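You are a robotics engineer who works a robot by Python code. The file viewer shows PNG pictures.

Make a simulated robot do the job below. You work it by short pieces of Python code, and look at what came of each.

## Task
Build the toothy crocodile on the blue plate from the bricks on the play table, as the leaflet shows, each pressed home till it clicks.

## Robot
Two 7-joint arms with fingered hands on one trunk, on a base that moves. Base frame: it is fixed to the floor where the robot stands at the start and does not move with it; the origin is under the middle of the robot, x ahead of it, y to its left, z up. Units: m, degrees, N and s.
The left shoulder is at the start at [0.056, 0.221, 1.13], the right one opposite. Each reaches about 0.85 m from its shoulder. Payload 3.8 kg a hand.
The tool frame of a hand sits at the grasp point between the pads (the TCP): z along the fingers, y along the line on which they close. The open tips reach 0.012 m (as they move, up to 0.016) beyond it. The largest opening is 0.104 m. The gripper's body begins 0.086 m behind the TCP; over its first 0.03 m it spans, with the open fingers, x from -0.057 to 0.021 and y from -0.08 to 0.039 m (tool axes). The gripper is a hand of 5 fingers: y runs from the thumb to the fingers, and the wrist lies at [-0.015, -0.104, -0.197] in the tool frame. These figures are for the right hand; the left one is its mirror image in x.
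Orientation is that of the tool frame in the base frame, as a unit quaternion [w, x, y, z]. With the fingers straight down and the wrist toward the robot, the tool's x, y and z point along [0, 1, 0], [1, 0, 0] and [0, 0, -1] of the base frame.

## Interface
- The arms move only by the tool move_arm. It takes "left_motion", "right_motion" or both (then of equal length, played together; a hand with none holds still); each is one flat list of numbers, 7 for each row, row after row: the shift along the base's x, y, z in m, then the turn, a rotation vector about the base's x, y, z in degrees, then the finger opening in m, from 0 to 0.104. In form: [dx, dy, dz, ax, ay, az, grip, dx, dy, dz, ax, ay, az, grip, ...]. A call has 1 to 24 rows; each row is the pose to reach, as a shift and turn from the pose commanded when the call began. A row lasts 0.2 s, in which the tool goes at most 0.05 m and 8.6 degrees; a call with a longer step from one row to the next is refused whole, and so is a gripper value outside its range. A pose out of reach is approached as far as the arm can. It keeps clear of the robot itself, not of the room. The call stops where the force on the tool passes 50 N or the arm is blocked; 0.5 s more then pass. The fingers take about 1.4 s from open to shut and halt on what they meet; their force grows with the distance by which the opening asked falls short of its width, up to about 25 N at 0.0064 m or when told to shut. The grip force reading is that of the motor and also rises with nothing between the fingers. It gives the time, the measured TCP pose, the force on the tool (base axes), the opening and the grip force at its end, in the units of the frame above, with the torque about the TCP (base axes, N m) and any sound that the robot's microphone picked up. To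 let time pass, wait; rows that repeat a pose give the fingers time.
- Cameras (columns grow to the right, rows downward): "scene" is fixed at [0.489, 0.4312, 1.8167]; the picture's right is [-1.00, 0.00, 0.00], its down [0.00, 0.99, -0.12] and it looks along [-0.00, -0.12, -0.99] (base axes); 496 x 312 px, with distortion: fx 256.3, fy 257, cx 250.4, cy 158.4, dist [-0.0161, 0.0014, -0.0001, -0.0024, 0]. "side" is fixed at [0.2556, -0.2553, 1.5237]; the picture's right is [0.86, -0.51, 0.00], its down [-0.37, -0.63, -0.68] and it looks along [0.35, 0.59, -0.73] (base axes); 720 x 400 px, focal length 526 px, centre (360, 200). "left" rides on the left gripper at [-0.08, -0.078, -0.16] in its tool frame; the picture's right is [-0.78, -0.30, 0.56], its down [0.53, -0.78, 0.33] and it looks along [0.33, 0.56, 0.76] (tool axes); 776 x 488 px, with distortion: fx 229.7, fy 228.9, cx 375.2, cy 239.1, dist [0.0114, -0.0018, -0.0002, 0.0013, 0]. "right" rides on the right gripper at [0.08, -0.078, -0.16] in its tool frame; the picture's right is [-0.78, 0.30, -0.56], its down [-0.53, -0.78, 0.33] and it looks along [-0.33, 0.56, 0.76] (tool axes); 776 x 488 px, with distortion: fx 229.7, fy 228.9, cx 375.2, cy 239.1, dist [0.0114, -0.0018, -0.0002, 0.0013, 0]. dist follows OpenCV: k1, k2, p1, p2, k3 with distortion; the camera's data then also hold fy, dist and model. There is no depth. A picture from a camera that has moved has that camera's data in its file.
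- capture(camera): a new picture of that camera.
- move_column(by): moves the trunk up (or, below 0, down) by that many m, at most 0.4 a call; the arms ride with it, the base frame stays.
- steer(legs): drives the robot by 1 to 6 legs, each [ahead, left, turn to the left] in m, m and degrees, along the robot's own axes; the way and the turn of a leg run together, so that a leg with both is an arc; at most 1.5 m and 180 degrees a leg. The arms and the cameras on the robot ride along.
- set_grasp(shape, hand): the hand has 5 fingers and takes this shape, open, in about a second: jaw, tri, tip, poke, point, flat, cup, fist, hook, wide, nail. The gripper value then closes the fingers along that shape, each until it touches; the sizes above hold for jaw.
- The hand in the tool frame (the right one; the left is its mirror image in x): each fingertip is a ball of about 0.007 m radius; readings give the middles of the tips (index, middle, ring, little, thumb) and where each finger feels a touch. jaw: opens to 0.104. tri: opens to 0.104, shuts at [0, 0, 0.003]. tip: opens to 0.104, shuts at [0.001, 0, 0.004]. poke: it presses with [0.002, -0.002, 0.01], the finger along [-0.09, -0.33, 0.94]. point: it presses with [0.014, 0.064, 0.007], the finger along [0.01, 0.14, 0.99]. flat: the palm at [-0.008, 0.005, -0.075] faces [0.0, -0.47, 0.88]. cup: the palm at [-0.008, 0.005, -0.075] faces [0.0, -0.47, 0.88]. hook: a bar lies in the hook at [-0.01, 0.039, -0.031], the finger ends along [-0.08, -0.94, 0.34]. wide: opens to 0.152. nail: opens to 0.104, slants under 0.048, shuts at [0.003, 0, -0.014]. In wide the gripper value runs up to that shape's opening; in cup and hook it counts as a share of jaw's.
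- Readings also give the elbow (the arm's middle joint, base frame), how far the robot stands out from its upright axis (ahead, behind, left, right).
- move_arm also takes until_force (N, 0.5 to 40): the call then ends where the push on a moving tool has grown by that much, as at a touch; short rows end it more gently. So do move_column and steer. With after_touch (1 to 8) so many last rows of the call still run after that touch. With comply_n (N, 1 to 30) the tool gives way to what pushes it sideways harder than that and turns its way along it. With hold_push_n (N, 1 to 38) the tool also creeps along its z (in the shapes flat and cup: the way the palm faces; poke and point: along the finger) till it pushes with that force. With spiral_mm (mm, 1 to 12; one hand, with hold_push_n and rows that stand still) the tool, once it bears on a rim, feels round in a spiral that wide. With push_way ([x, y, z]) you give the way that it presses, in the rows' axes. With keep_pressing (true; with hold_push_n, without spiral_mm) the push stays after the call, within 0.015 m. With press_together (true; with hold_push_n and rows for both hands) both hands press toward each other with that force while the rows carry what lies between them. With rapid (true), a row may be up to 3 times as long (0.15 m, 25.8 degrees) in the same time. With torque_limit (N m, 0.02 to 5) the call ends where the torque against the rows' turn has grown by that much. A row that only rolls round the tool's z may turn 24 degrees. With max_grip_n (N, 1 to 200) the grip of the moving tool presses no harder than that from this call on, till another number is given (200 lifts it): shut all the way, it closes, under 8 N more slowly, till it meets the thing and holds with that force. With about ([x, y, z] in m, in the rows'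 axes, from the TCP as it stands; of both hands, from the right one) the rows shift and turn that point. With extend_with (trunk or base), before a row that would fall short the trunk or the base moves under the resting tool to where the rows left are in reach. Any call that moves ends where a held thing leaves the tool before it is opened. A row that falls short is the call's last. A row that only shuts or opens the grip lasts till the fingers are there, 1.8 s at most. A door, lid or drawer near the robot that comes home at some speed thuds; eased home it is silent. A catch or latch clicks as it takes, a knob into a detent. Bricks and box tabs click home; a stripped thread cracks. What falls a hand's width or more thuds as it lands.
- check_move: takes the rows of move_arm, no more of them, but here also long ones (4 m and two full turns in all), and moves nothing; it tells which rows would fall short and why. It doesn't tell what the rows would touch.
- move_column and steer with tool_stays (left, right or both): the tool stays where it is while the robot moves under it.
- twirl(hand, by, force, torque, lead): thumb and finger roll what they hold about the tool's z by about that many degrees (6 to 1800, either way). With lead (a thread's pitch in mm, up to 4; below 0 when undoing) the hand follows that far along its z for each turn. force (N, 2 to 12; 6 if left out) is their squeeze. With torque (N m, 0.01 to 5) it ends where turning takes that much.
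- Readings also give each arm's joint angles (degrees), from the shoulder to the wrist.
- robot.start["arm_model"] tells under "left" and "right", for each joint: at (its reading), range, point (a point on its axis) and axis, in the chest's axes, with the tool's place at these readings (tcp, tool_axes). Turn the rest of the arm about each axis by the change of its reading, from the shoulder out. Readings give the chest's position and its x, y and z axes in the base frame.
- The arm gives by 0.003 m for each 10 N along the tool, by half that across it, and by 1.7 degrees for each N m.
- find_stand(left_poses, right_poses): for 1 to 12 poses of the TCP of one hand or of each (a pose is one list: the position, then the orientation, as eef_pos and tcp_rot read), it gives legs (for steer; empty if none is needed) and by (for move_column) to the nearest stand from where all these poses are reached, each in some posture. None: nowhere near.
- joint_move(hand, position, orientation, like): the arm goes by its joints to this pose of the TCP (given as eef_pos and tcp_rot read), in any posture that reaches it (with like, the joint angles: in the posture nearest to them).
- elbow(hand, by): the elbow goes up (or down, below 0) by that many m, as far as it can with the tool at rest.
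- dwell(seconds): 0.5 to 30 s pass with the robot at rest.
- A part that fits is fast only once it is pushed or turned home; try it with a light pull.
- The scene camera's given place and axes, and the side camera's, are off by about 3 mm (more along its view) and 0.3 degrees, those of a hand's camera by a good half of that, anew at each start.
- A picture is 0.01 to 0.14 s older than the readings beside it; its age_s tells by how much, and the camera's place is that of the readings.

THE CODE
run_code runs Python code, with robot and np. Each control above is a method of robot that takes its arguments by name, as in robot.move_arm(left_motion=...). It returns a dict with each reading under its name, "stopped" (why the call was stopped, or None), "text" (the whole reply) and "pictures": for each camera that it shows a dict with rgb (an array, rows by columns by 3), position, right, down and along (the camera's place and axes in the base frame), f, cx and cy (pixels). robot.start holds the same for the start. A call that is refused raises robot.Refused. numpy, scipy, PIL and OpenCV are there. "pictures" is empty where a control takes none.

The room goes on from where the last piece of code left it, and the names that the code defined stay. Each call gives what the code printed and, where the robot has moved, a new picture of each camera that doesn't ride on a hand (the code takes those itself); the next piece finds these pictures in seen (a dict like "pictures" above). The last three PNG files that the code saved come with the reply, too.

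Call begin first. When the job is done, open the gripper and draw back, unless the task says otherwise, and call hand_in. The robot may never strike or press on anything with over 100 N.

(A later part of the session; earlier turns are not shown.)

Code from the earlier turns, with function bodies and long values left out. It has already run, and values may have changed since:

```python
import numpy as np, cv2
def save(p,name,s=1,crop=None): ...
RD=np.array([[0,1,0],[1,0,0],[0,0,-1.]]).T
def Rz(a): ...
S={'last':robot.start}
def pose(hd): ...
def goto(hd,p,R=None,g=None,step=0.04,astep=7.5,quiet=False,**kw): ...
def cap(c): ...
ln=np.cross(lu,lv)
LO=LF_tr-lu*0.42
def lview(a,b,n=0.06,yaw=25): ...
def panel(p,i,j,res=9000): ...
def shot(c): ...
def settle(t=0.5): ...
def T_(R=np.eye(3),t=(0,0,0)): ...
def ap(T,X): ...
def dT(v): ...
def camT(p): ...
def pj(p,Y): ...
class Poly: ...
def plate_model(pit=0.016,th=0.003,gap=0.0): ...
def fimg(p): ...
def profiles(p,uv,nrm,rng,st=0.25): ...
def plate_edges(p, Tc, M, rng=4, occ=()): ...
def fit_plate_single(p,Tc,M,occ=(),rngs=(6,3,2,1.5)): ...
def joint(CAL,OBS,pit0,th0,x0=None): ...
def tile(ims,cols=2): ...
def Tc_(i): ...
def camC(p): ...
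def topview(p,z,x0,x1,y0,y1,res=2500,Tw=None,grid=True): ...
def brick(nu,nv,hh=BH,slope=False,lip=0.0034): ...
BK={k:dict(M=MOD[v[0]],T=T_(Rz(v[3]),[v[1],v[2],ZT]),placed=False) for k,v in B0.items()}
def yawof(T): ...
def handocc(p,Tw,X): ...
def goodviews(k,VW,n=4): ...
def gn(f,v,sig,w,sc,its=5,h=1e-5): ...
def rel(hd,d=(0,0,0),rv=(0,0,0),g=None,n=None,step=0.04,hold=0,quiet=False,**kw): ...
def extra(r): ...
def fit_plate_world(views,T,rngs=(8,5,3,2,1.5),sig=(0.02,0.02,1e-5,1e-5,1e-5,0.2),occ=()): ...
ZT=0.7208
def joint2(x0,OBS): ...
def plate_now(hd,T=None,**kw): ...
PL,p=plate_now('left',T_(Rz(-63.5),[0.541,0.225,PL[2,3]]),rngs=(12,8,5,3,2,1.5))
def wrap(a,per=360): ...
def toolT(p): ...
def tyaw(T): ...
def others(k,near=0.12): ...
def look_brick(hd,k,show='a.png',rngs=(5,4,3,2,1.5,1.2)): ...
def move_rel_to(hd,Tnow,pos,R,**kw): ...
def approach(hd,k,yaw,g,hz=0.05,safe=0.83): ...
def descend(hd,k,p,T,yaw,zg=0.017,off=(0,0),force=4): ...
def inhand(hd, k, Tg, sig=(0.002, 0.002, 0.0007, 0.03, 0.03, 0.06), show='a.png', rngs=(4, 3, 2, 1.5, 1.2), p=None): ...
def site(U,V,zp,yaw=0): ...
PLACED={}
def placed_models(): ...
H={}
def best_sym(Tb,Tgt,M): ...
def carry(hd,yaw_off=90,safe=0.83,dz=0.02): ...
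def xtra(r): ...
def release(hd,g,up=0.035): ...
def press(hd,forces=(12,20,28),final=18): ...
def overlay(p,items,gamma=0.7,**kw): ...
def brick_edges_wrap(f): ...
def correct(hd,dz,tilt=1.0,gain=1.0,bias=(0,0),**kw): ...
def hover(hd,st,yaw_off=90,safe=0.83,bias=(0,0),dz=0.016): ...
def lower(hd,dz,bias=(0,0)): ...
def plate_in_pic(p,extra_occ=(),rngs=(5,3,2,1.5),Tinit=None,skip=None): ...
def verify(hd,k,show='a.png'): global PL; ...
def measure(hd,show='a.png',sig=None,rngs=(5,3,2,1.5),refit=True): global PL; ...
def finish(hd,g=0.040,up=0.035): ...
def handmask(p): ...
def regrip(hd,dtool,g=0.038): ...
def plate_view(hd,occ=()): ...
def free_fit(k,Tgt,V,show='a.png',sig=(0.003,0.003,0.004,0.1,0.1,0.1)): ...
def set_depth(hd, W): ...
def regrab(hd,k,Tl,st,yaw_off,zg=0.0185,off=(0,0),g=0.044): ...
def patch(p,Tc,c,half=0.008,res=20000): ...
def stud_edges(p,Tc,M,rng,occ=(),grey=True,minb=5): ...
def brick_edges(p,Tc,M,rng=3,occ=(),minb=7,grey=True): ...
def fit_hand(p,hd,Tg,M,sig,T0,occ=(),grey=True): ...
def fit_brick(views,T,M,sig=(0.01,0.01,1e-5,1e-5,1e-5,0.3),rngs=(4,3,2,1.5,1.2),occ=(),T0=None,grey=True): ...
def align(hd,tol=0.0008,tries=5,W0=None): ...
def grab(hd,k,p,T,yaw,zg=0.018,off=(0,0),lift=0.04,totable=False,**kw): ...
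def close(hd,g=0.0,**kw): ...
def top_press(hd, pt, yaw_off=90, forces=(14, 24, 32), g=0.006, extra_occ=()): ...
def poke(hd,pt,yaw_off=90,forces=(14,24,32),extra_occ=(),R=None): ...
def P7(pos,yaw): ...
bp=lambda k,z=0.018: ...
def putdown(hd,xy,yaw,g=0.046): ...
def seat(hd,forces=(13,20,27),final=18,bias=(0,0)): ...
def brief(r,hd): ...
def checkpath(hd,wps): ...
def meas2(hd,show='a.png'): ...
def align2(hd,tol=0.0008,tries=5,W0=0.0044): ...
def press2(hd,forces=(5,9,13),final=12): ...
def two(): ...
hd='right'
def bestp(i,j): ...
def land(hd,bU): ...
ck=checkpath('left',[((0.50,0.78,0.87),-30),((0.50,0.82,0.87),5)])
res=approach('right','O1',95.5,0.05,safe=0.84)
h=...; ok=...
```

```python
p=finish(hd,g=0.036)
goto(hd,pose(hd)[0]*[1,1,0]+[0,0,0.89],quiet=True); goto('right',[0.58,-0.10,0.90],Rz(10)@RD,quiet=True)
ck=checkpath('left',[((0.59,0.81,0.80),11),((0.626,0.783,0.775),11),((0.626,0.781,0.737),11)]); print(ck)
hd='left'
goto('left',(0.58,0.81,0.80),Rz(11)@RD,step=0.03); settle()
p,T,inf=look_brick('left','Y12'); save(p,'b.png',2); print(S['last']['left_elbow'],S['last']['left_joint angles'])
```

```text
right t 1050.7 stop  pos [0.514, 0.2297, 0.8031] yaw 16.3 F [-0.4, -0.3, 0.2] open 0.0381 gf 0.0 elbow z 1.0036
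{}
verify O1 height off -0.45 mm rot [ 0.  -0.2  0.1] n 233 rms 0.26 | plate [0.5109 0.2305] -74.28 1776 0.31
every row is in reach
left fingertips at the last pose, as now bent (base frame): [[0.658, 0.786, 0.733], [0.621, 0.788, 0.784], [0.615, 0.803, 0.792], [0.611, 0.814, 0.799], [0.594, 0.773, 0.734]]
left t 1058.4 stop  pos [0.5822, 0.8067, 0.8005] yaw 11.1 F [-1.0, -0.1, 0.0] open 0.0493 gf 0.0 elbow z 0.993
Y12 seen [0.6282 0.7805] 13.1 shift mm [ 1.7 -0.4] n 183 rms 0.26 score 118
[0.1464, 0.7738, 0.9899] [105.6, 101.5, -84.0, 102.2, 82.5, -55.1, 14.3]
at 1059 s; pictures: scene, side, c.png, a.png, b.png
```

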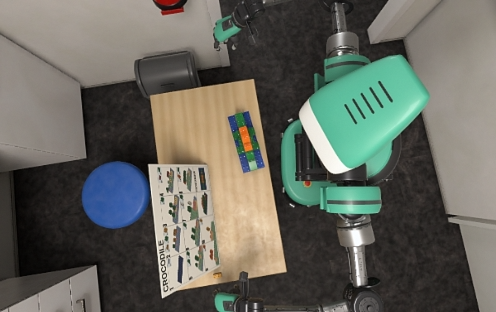

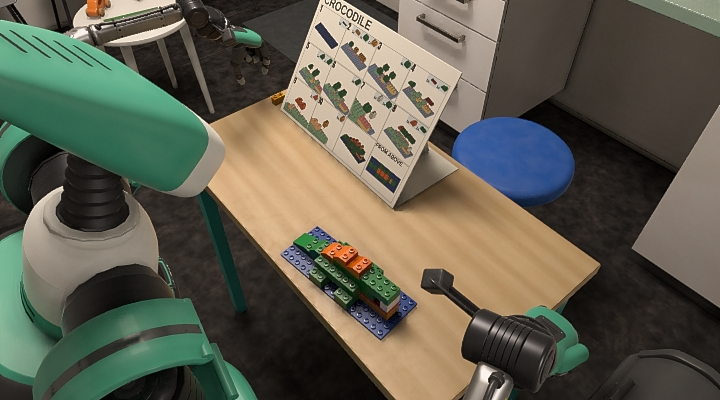

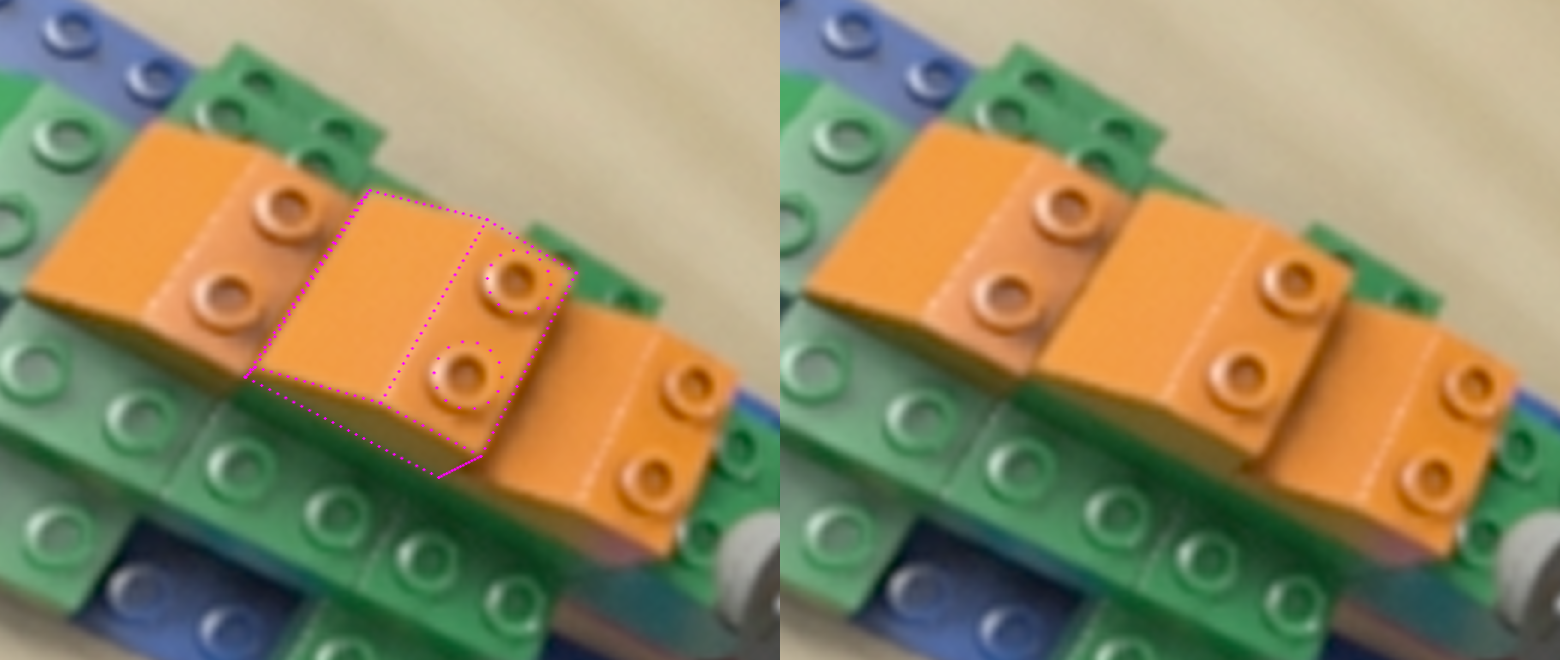

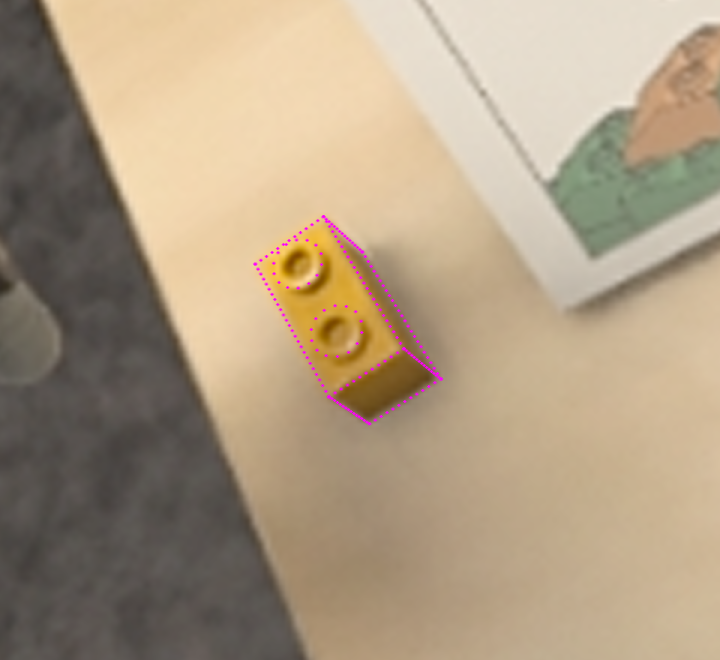

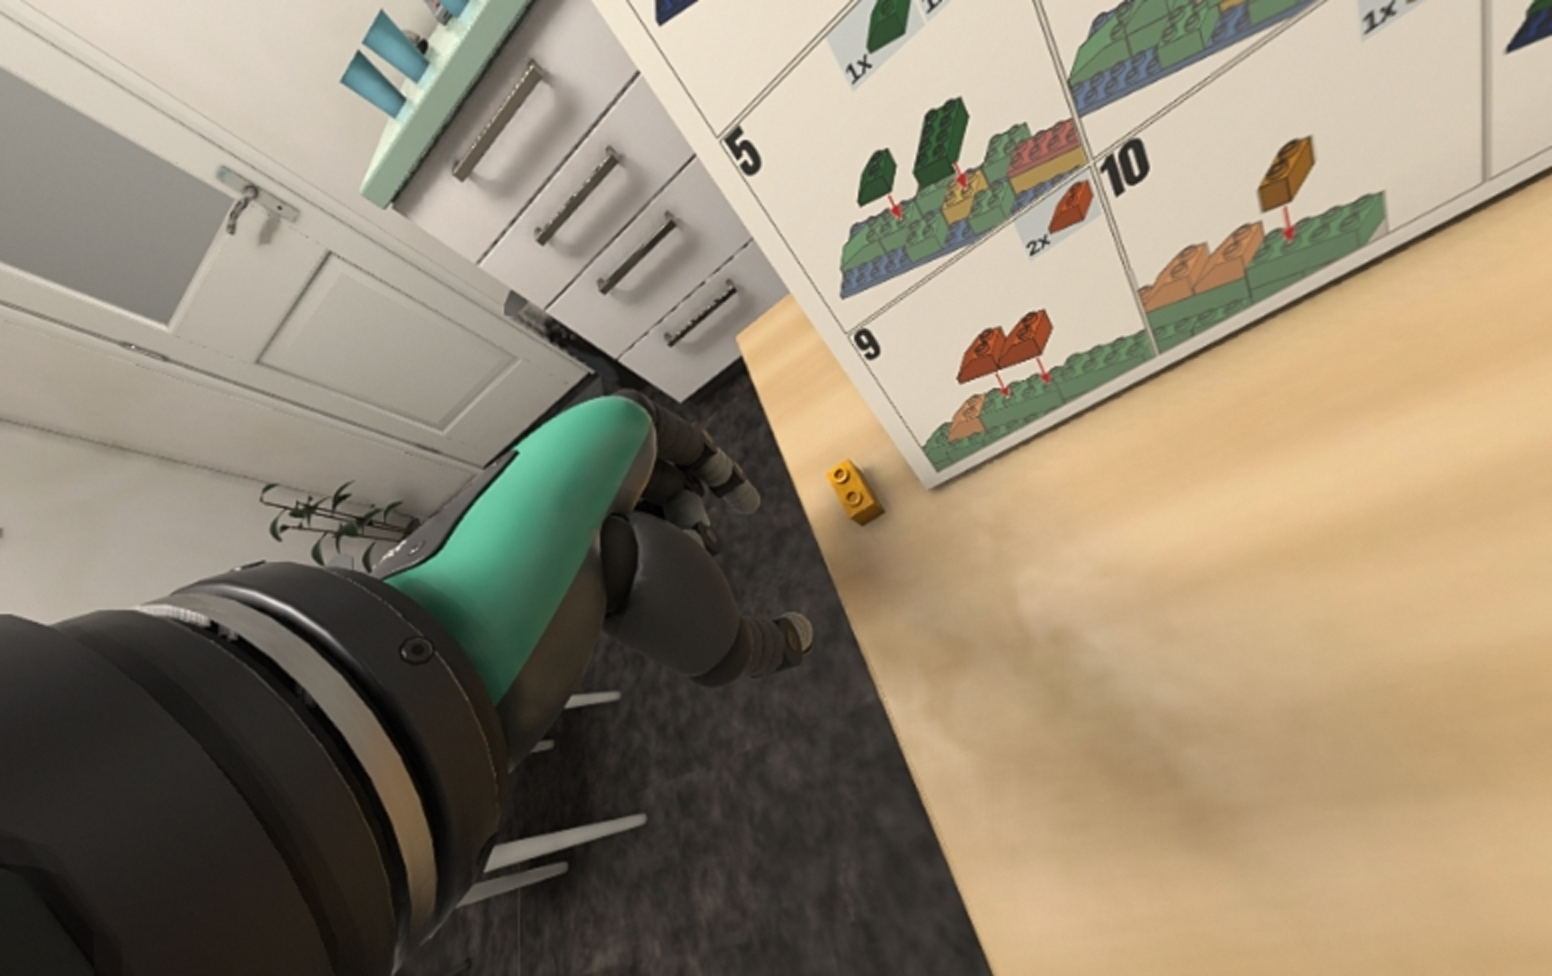

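```python
BK['Y12']['T']=T
Cw=camC(p)
def pray(u,v):
    import cv2
    K=np.array([[229.7,0,375.2],[0,228.9,239.1],[0,0,1]]); x=cv2.undistortPoints(np.array([[[u,v]]],float),K,np.array([0.0114,-0.0018,-0.0002,0.0013,0]))[0,0]
    return Cw[:3,:3]@np.r_[x,1]
o=Cw[:3,3]
for uv in [(465,244),(425,172),(360,70)]:
    d=pray(*uv); t=((LO-o)@ln)/(d@ln); print((o+t*d).round(3))
r=goto('left',(T[0,3],T[1,3]+0.002,ZT+0.05),Rz(13)@RD,step=0.012,until_force=2.5); settle()
p,T,inf=look_brick('left','Y12'); save(p,'b.png',2)
```

```text
[0.616 0.743 0.726]
[0.661 0.742 0.804]
[0.706 0.748 0.884]
left t 1061.7 stop  pos [0.6278, 0.7835, 0.7712] yaw 13.1 F [0.0, 0.8, 0.8] open 0.0493 gf 0.1 elbow z 0.9855
Y12 seen [0.6283 0.7804] 12.4 shift mm [ 0.1 -0.1] n 171 rms 0.27 score 82
at 1062 s; pictures: scene, side, a.png, b.png
```

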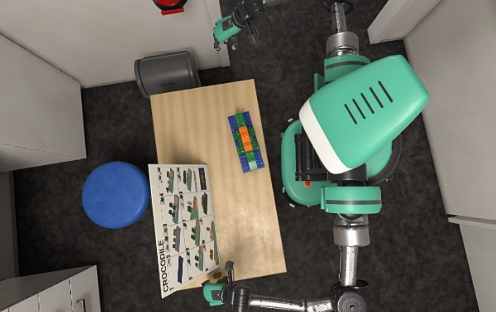

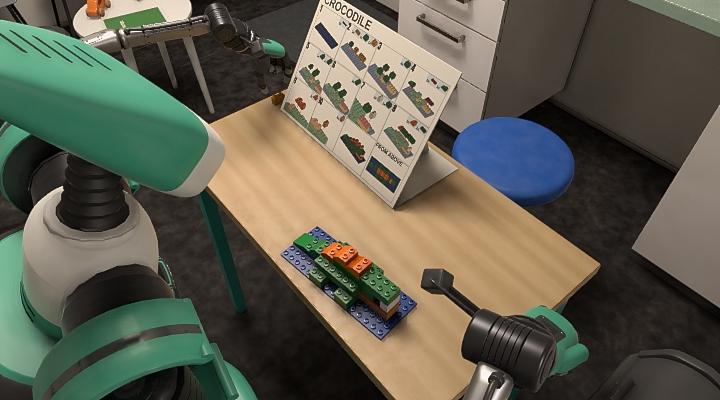

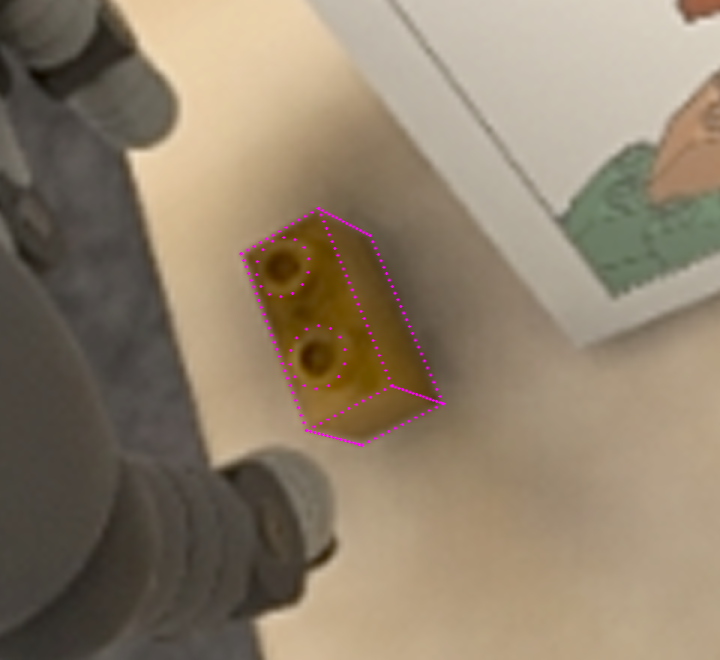

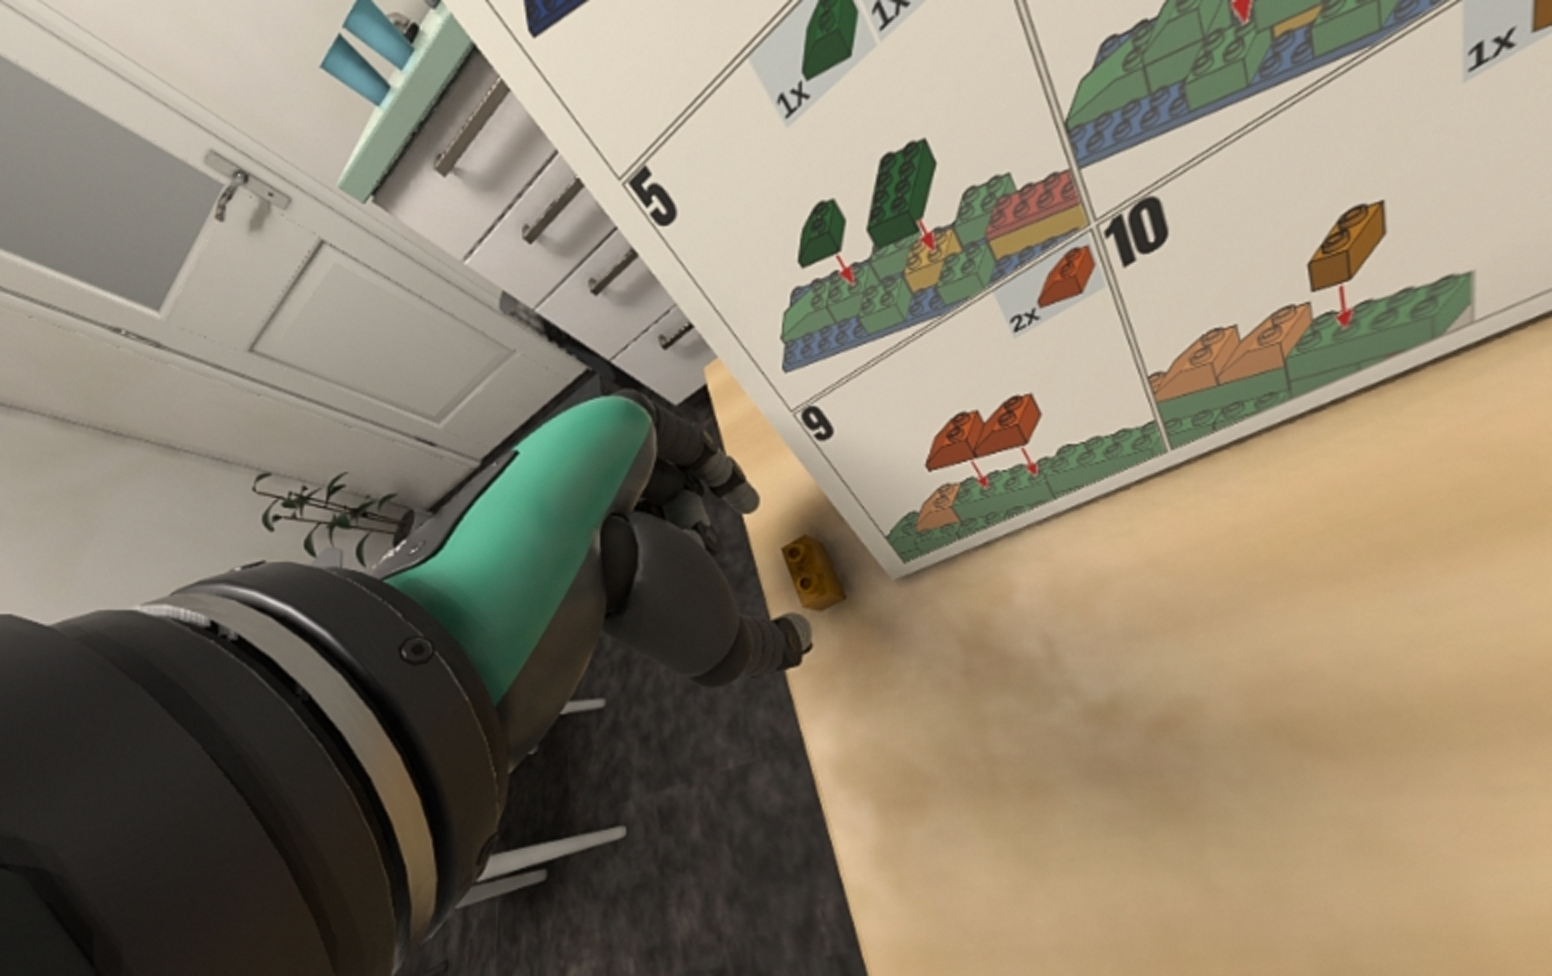

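```python
h=grab('left','Y12',p,T,12.6,zg=0.0148,off=(0,0),lift=0.02,max_grip_n=14)
print(S['last'].get('left_touch'))
```

```text
left t 1064.5 stop  pos [0.6289, 0.7806, 0.7331] yaw 12.7 F [0.0, 0.4, 0.1] open 0.0493 gf 0.1 elbow z 0.9823
Y12 seen [0.6271 0.7797] 12.7 shift mm [-1.2 -0.8] n 155 rms 0.49 score 59
   grip error [-0.6 -0.6 -2.4]
Y12 seen [0.6277 0.7803] 13.6 shift mm [-0.6 -0.1] n 156 rms 0.45 score 64
   grip error [0.2 1.2 0.4]
left t 1068.2 stop  pos [0.6276, 0.781, 0.7358] yaw 12.7 F [-0.8, -0.6, 1.4] open 0.0258 gf 14.0 elbow z 0.9816
tips [[-0.0003, 0.0189, 0.0045], [0.0085, -0.0038, -0.055], [-0.0001, -0.022, 0.0028]] touch [[-0.0005, 0.0139, 0.0041], None, None, None, [-0.0003, -0.0169, 0.0029]]
left t 1069.2 stop  pos [0.6282, 0.7824, 0.756] yaw 12.7 F [-0.5, 0.1, -0.5] open 0.0258 gf 13.9 elbow z 0.9821
in hand [ 0.  -0.3 15.2] tilt [0.4 0.6] yaw -0.7 n 136 rms 0.25 sd [0.38 0.27 0.2 ] [0.7 0.9 0.6]
[[-0.0015, 0.0155, 0.0034], None, None, None, [0.0001, -0.0169, 0.0027]]
at 1070 s; pictures: scene, side, b.png
```

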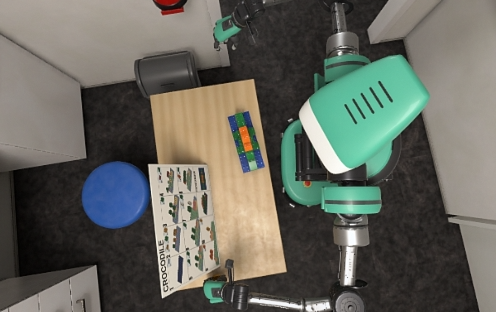

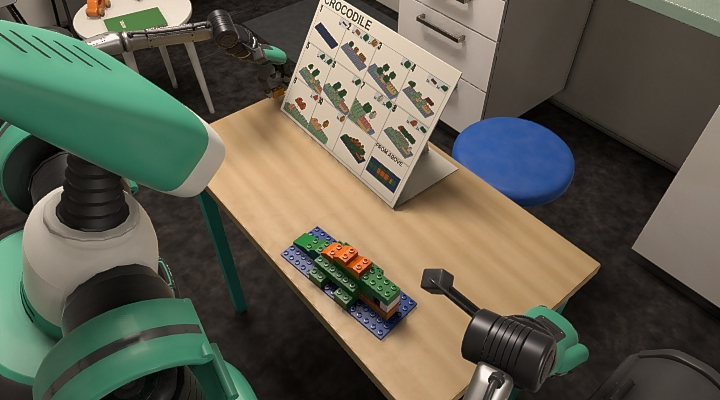

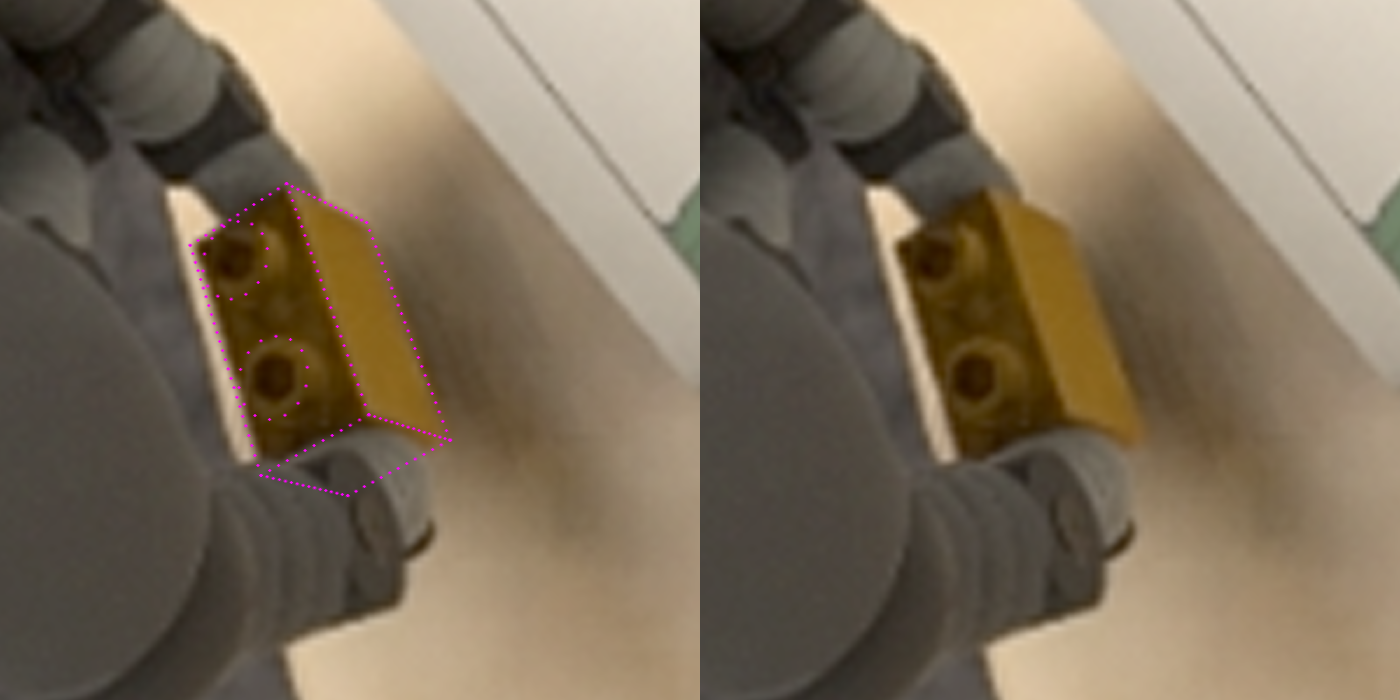

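```python
goto('left',(0.53,0.765,0.78),step=0.02,quiet=True)
wps=[((0.51,0.72,0.85),-30),((0.50,0.50,0.87),-55),((0.52,0.20,0.87),-50),((0.53,0.161,0.87),15.7),((0.53,0.161,0.805),15.7)]
ck=checkpath('left',wps); print(ck)
if 'every row' in ck:
    for pos,yaw in wps[:-1]: goto('left',pos,Rz(yaw)@RD,step=0.03,astep=6,quiet=True)
    r=rel('left',(0,0,0),n=1,hold=2,max_grip_n=20); print(r['left_elbow'],r['left_joint angles'],r['left_touch'])
    p,Tg,inf=inhand('left','Y12',H['left']['Tg'],sig=(0.002,0.002,0.0002,0.03,0.03,0.06),show='b.png'); H['left']['Tg']=Tg; H['left']['Tg0']=Tg.copy()
    h=hover('left',site(4.5,0,10,90),bias=(0,0),dz=0.014,safe=0.87)
```

```text
every row is in reach
left fingertips at the last pose, as now bent (base frame): [[0.549, 0.165, 0.803], [0.526, 0.169, 0.866], [0.519, 0.184, 0.872], [0.516, 0.196, 0.878], [0.509, 0.155, 0.804]]
left t 1081.5 stop  pos [0.5323, 0.1621, 0.8706] yaw 15.9 F [-0.1, -0.3, 0.6] open 0.0243 gf 20.1 elbow z 1.0898
[0.4528, 0.474, 1.0898] [131.0, 4.2, -91.6, 105.2, 76.1, -100.6, 114.0] [[0.0006, 0.0152, 0.0037], None, None, None, [0.0013, -0.0179, 0.0028]]
in hand [ 1.2 -0.5 15.3] tilt [ 0.2 -0. ] yaw -1.3 n 115 rms 0.28 sd [0.37 0.28 0.2 ] [0.7 1.  0.6]
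left t 1082.8 stop  pos [0.5327, 0.1599, 0.8417] yaw 16.8 F [-0.5, 0.5, -0.7] open 0.0233 gf 19.6 elbow z 1.0767
 off UVW [-0.8  1.4 34.3] rot [-0.5  0.1 -0.1] | plate 1432 0.29 [ 1.6 -1.6 -0.7] -74.2 | hand [ 1.1 -0.4 15.3] 117 0.30
 off UVW [-1.9 -1.1 13.8] rot [-0.2 -0.3  0.3] | plate 1385 0.27 [ 0.3 -1.2 -0.3] -74.2 | hand [ 1.  -0.5 15.3] 114 0.24
at 1084 s; pictures: scene, side, b.png, a.png
```

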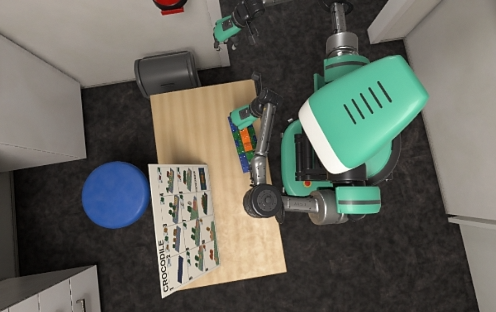

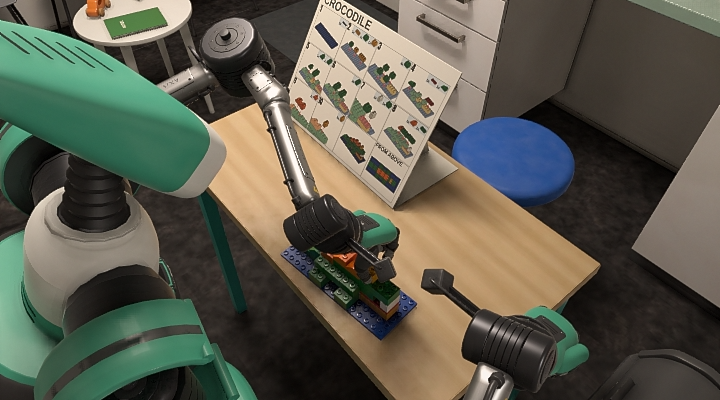

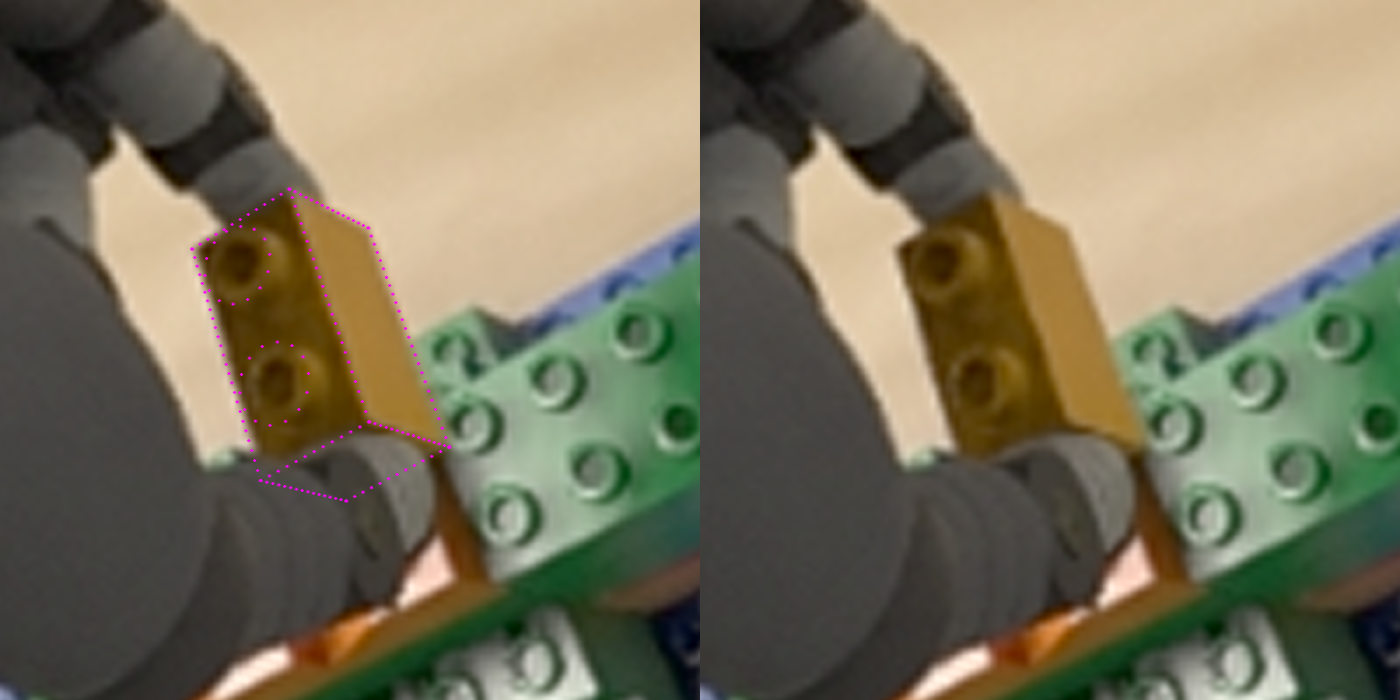

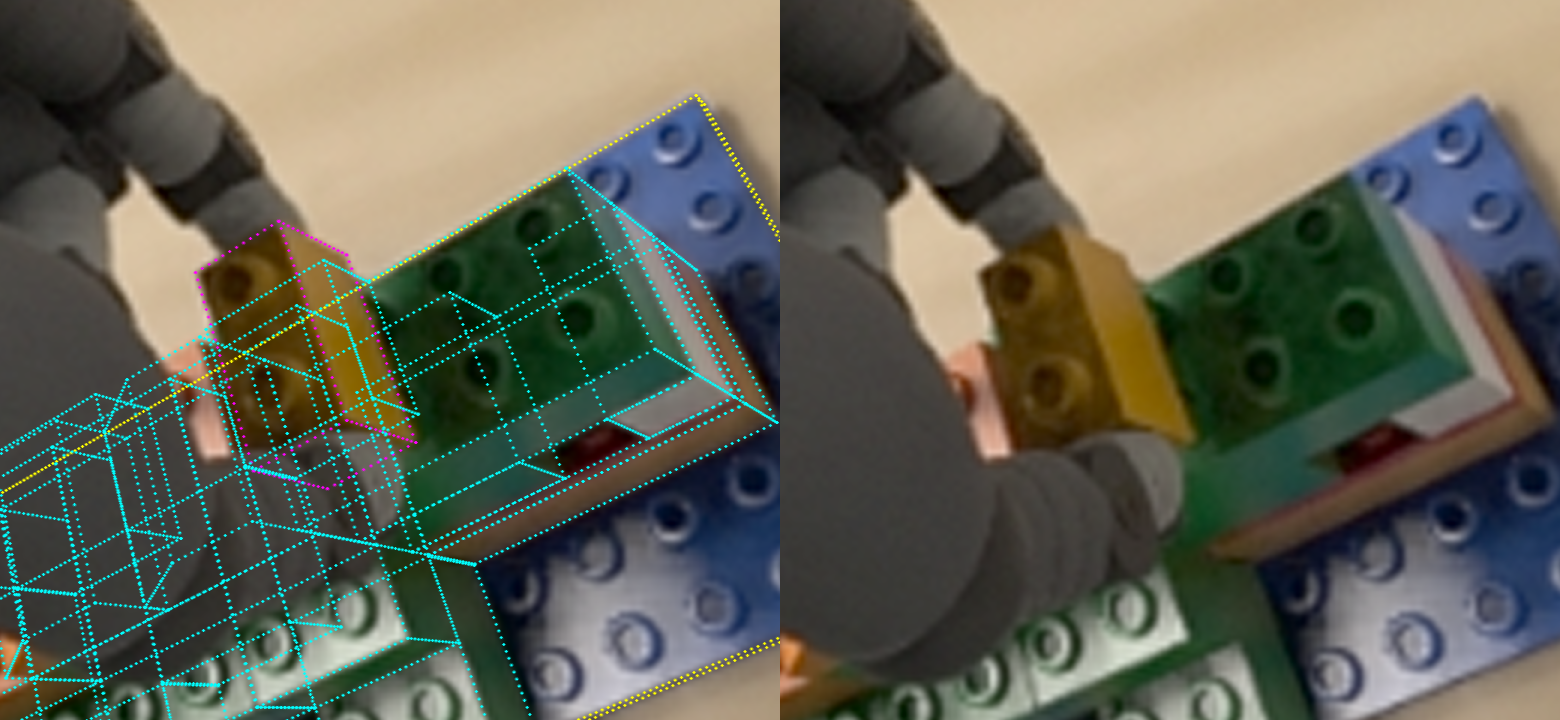

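```python
H['left']['TgN']=T_(RD.T@Rz(0))
h=land(hd,0.0)
h=meas2(hd)
if h['d'][2]<0.0052:
    if h['d'][2]>0.0047: set_depth(hd,0.0044); h=meas2(hd)
    ok=align2(hd); print(ok)
```

```text
off UVW [1.1 0.2 9. ] rot [ 0.1 -0.4  0.7] | plate 1435 0.30 [-0.8  0.9  0.3] -74.2 | hand [ 0.7 -0.4 15.3] 115 0.32
 off UVW [-0.  -0.2  7.4] rot [ 0.1 -0.4 -0.3] | plate 1405 0.27 [-0.1 -0.  -0. ] -74.1 | hand [ 0.7 -0.4 15.3] 121 0.35
left t 1089.0 stop stopped in row 7 (left hand): the force on the tool changed  pos [0.5317, 0.1582, 0.8079] yaw 16.4 F [0.0, 0.0, 2.2] open 0.0237 gf 20.1 elbow z 1.0611
 off UVW [ 0.5 -0.   2.4] rot [-0.2  0.7 -0.2] | plate 1449 0.26 [-0.5 -0.1 -0.5] -74.1 | hand [ 0.9 -0.3 15.3] 112 0.32
 off UVW [ 0.4 -0.1  2.4] rot [-0.6  1.3  0.7] | plate 1477 0.27 [ 0.   0.  -0.5] -74.1 | hand [ 1.  -0.3 15.3] 114 0.20
    tips [[-0.0003, 0.0189, 0.0035], [0.0082, -0.001, -0.0594], [-0.0003, -0.0203, 0.0033]]
True
at 1090 s; pictures: scene, side, a.png
```

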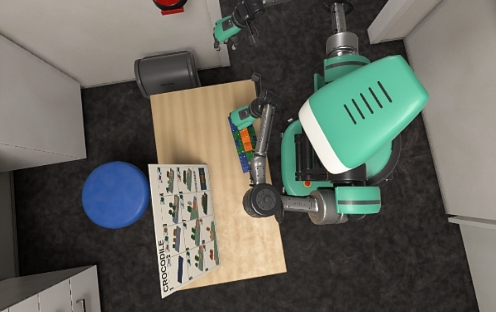

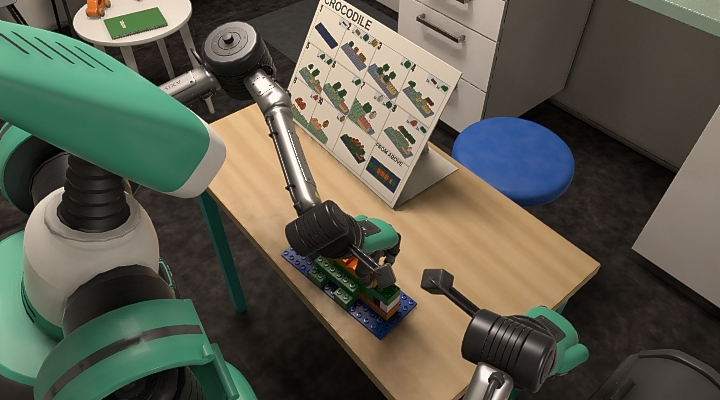

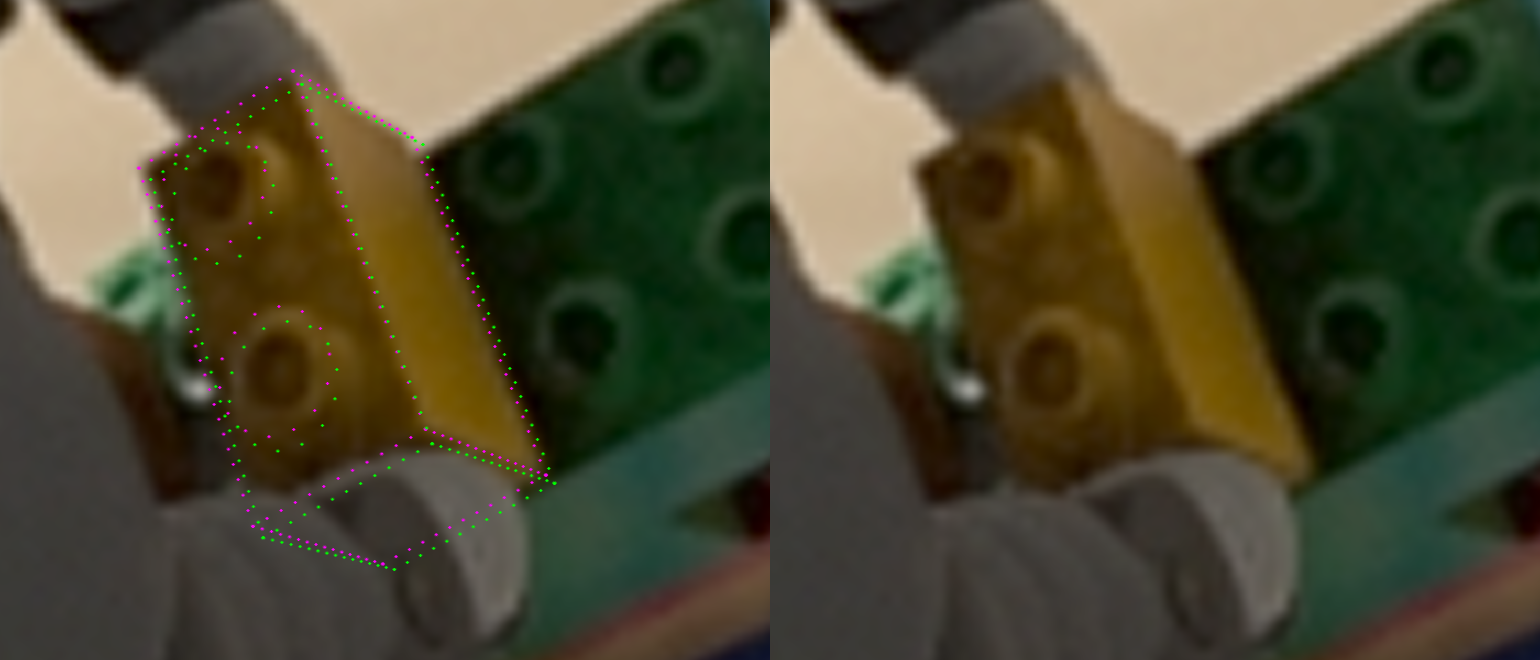

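```python
ok=press2(hd,(8,12,16),final=11); print(ok)
```

```text
left t 1091.5 stop  pos [0.5321, 0.1596, 0.8048] yaw 16.4 F [-0.3, 1.2, 4.6] open 0.0238 gf 19.5 elbow z 1.0594
   heard: None moment [0.01, 0.03, 0.02]
 off UVW [-0.6  0.3 -1.5] rot [-1.1  1.2  0.5] | plate 1497 0.26 [ 1.   0.3 -0.6] -74.2 | hand [ 1.3 -0.4 15.3] 86 0.23
    tips [[-0.0003, 0.0189, 0.0035], [0.0082, -0.001, -0.0594], [-0.0003, -0.0203, 0.0033]]
left t 1093.5 stop  pos [0.5311, 0.1582, 0.8039] yaw 16.4 F [-1.9, 1.9, 12.8] open 0.0242 gf 20.4 elbow z 1.0596
   heard: click moment [0.01, 0.04, -0.02]
 off UVW [-1.1  1.1 -2.7] rot [-0.2 -0.5  0.2] | plate 1499 0.26 [-0.6 -0.7 -1.2] -74.2 | hand [ 1.8  0.2 15.3] 97 0.22
    tips [[-0.0003, 0.0189, 0.0035], [0.0082, -0.001, -0.0594], [-0.0003, -0.0203, 0.0033]]
True
at 1093 s; pictures: scene, side, a.png
```

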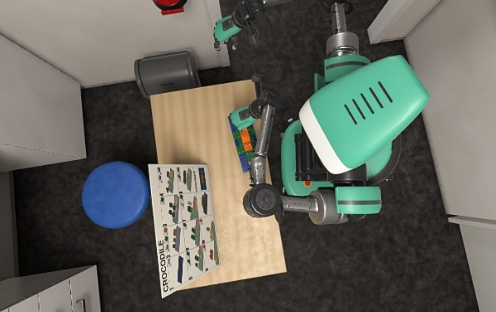

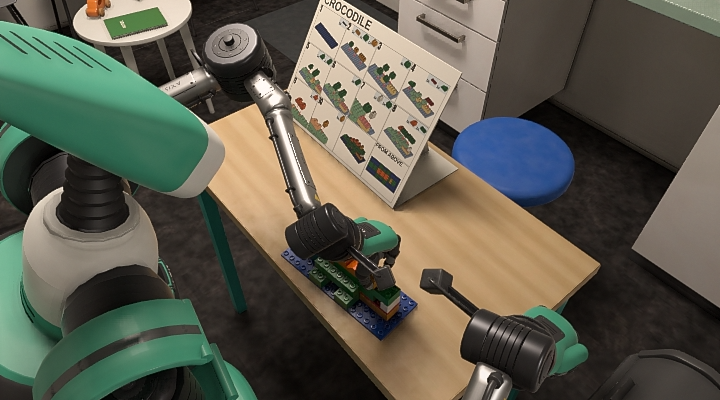

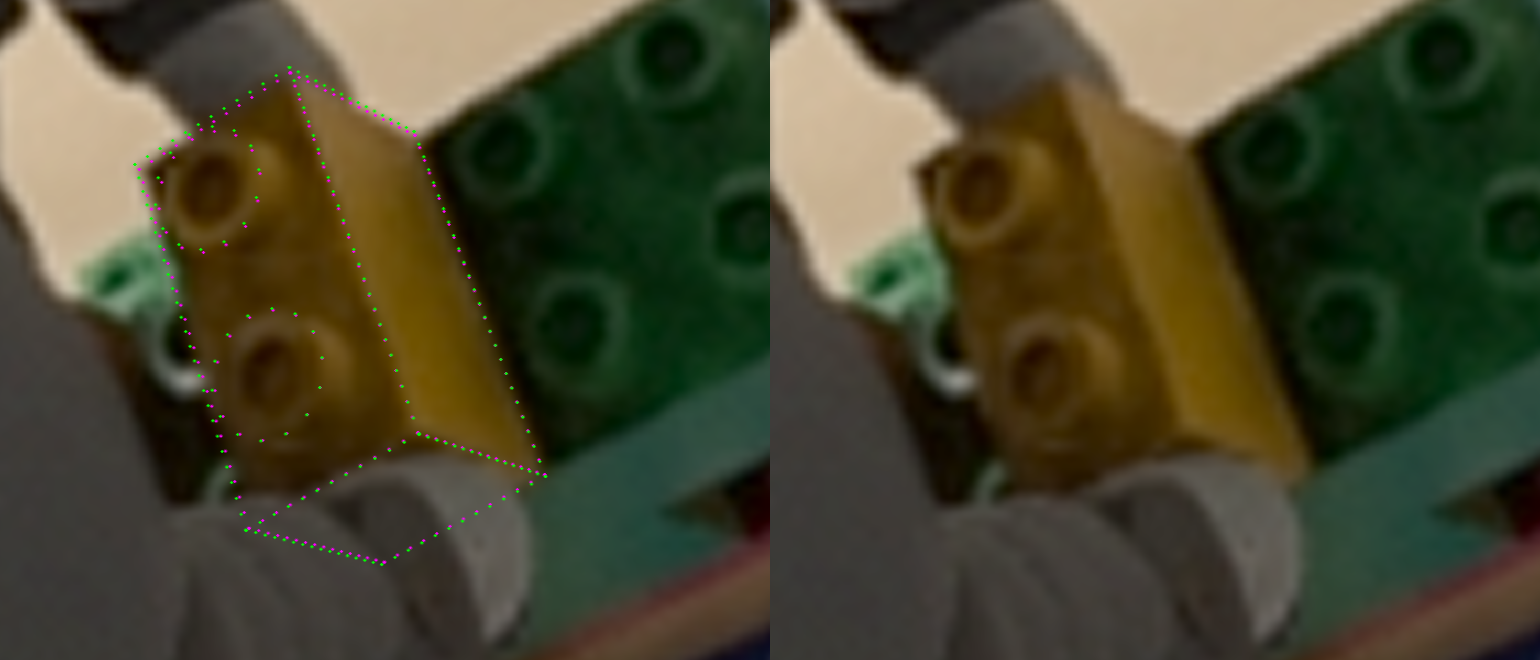

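```python
p=finish(hd,g=0.042,up=0.04); save(p,'b.png',2)
print(len(PLACED),[k for k in BK if k not in PLACED])
print(PL[:3,3],yawof(PL))
for nm,c in [('start',(0.5665,0.2521)),('jumped',(0.5146,0.2023))]: print(nm,np.linalg.norm(PL[:2,3]-c))
```

```text
left t 1096.3 stop  pos [0.5317, 0.1591, 0.8033] yaw 16.4 F [0.0, -0.4, 0.4] open 0.0423 gf 0.1 elbow z 1.0596
{}
verify Y12 height off -0.57 mm rot [0.1 0.3 0.3] n 167 rms 0.29 | plate [0.513  0.2271] -74.28 1301 0.25
21 []
[0.5129855  0.22710349 0.72709342] -74.28321857283422
start 0.05906460197203106
jumped 0.024855983747109303
at 1099 s; pictures: scene, side, c.png, b.png
```

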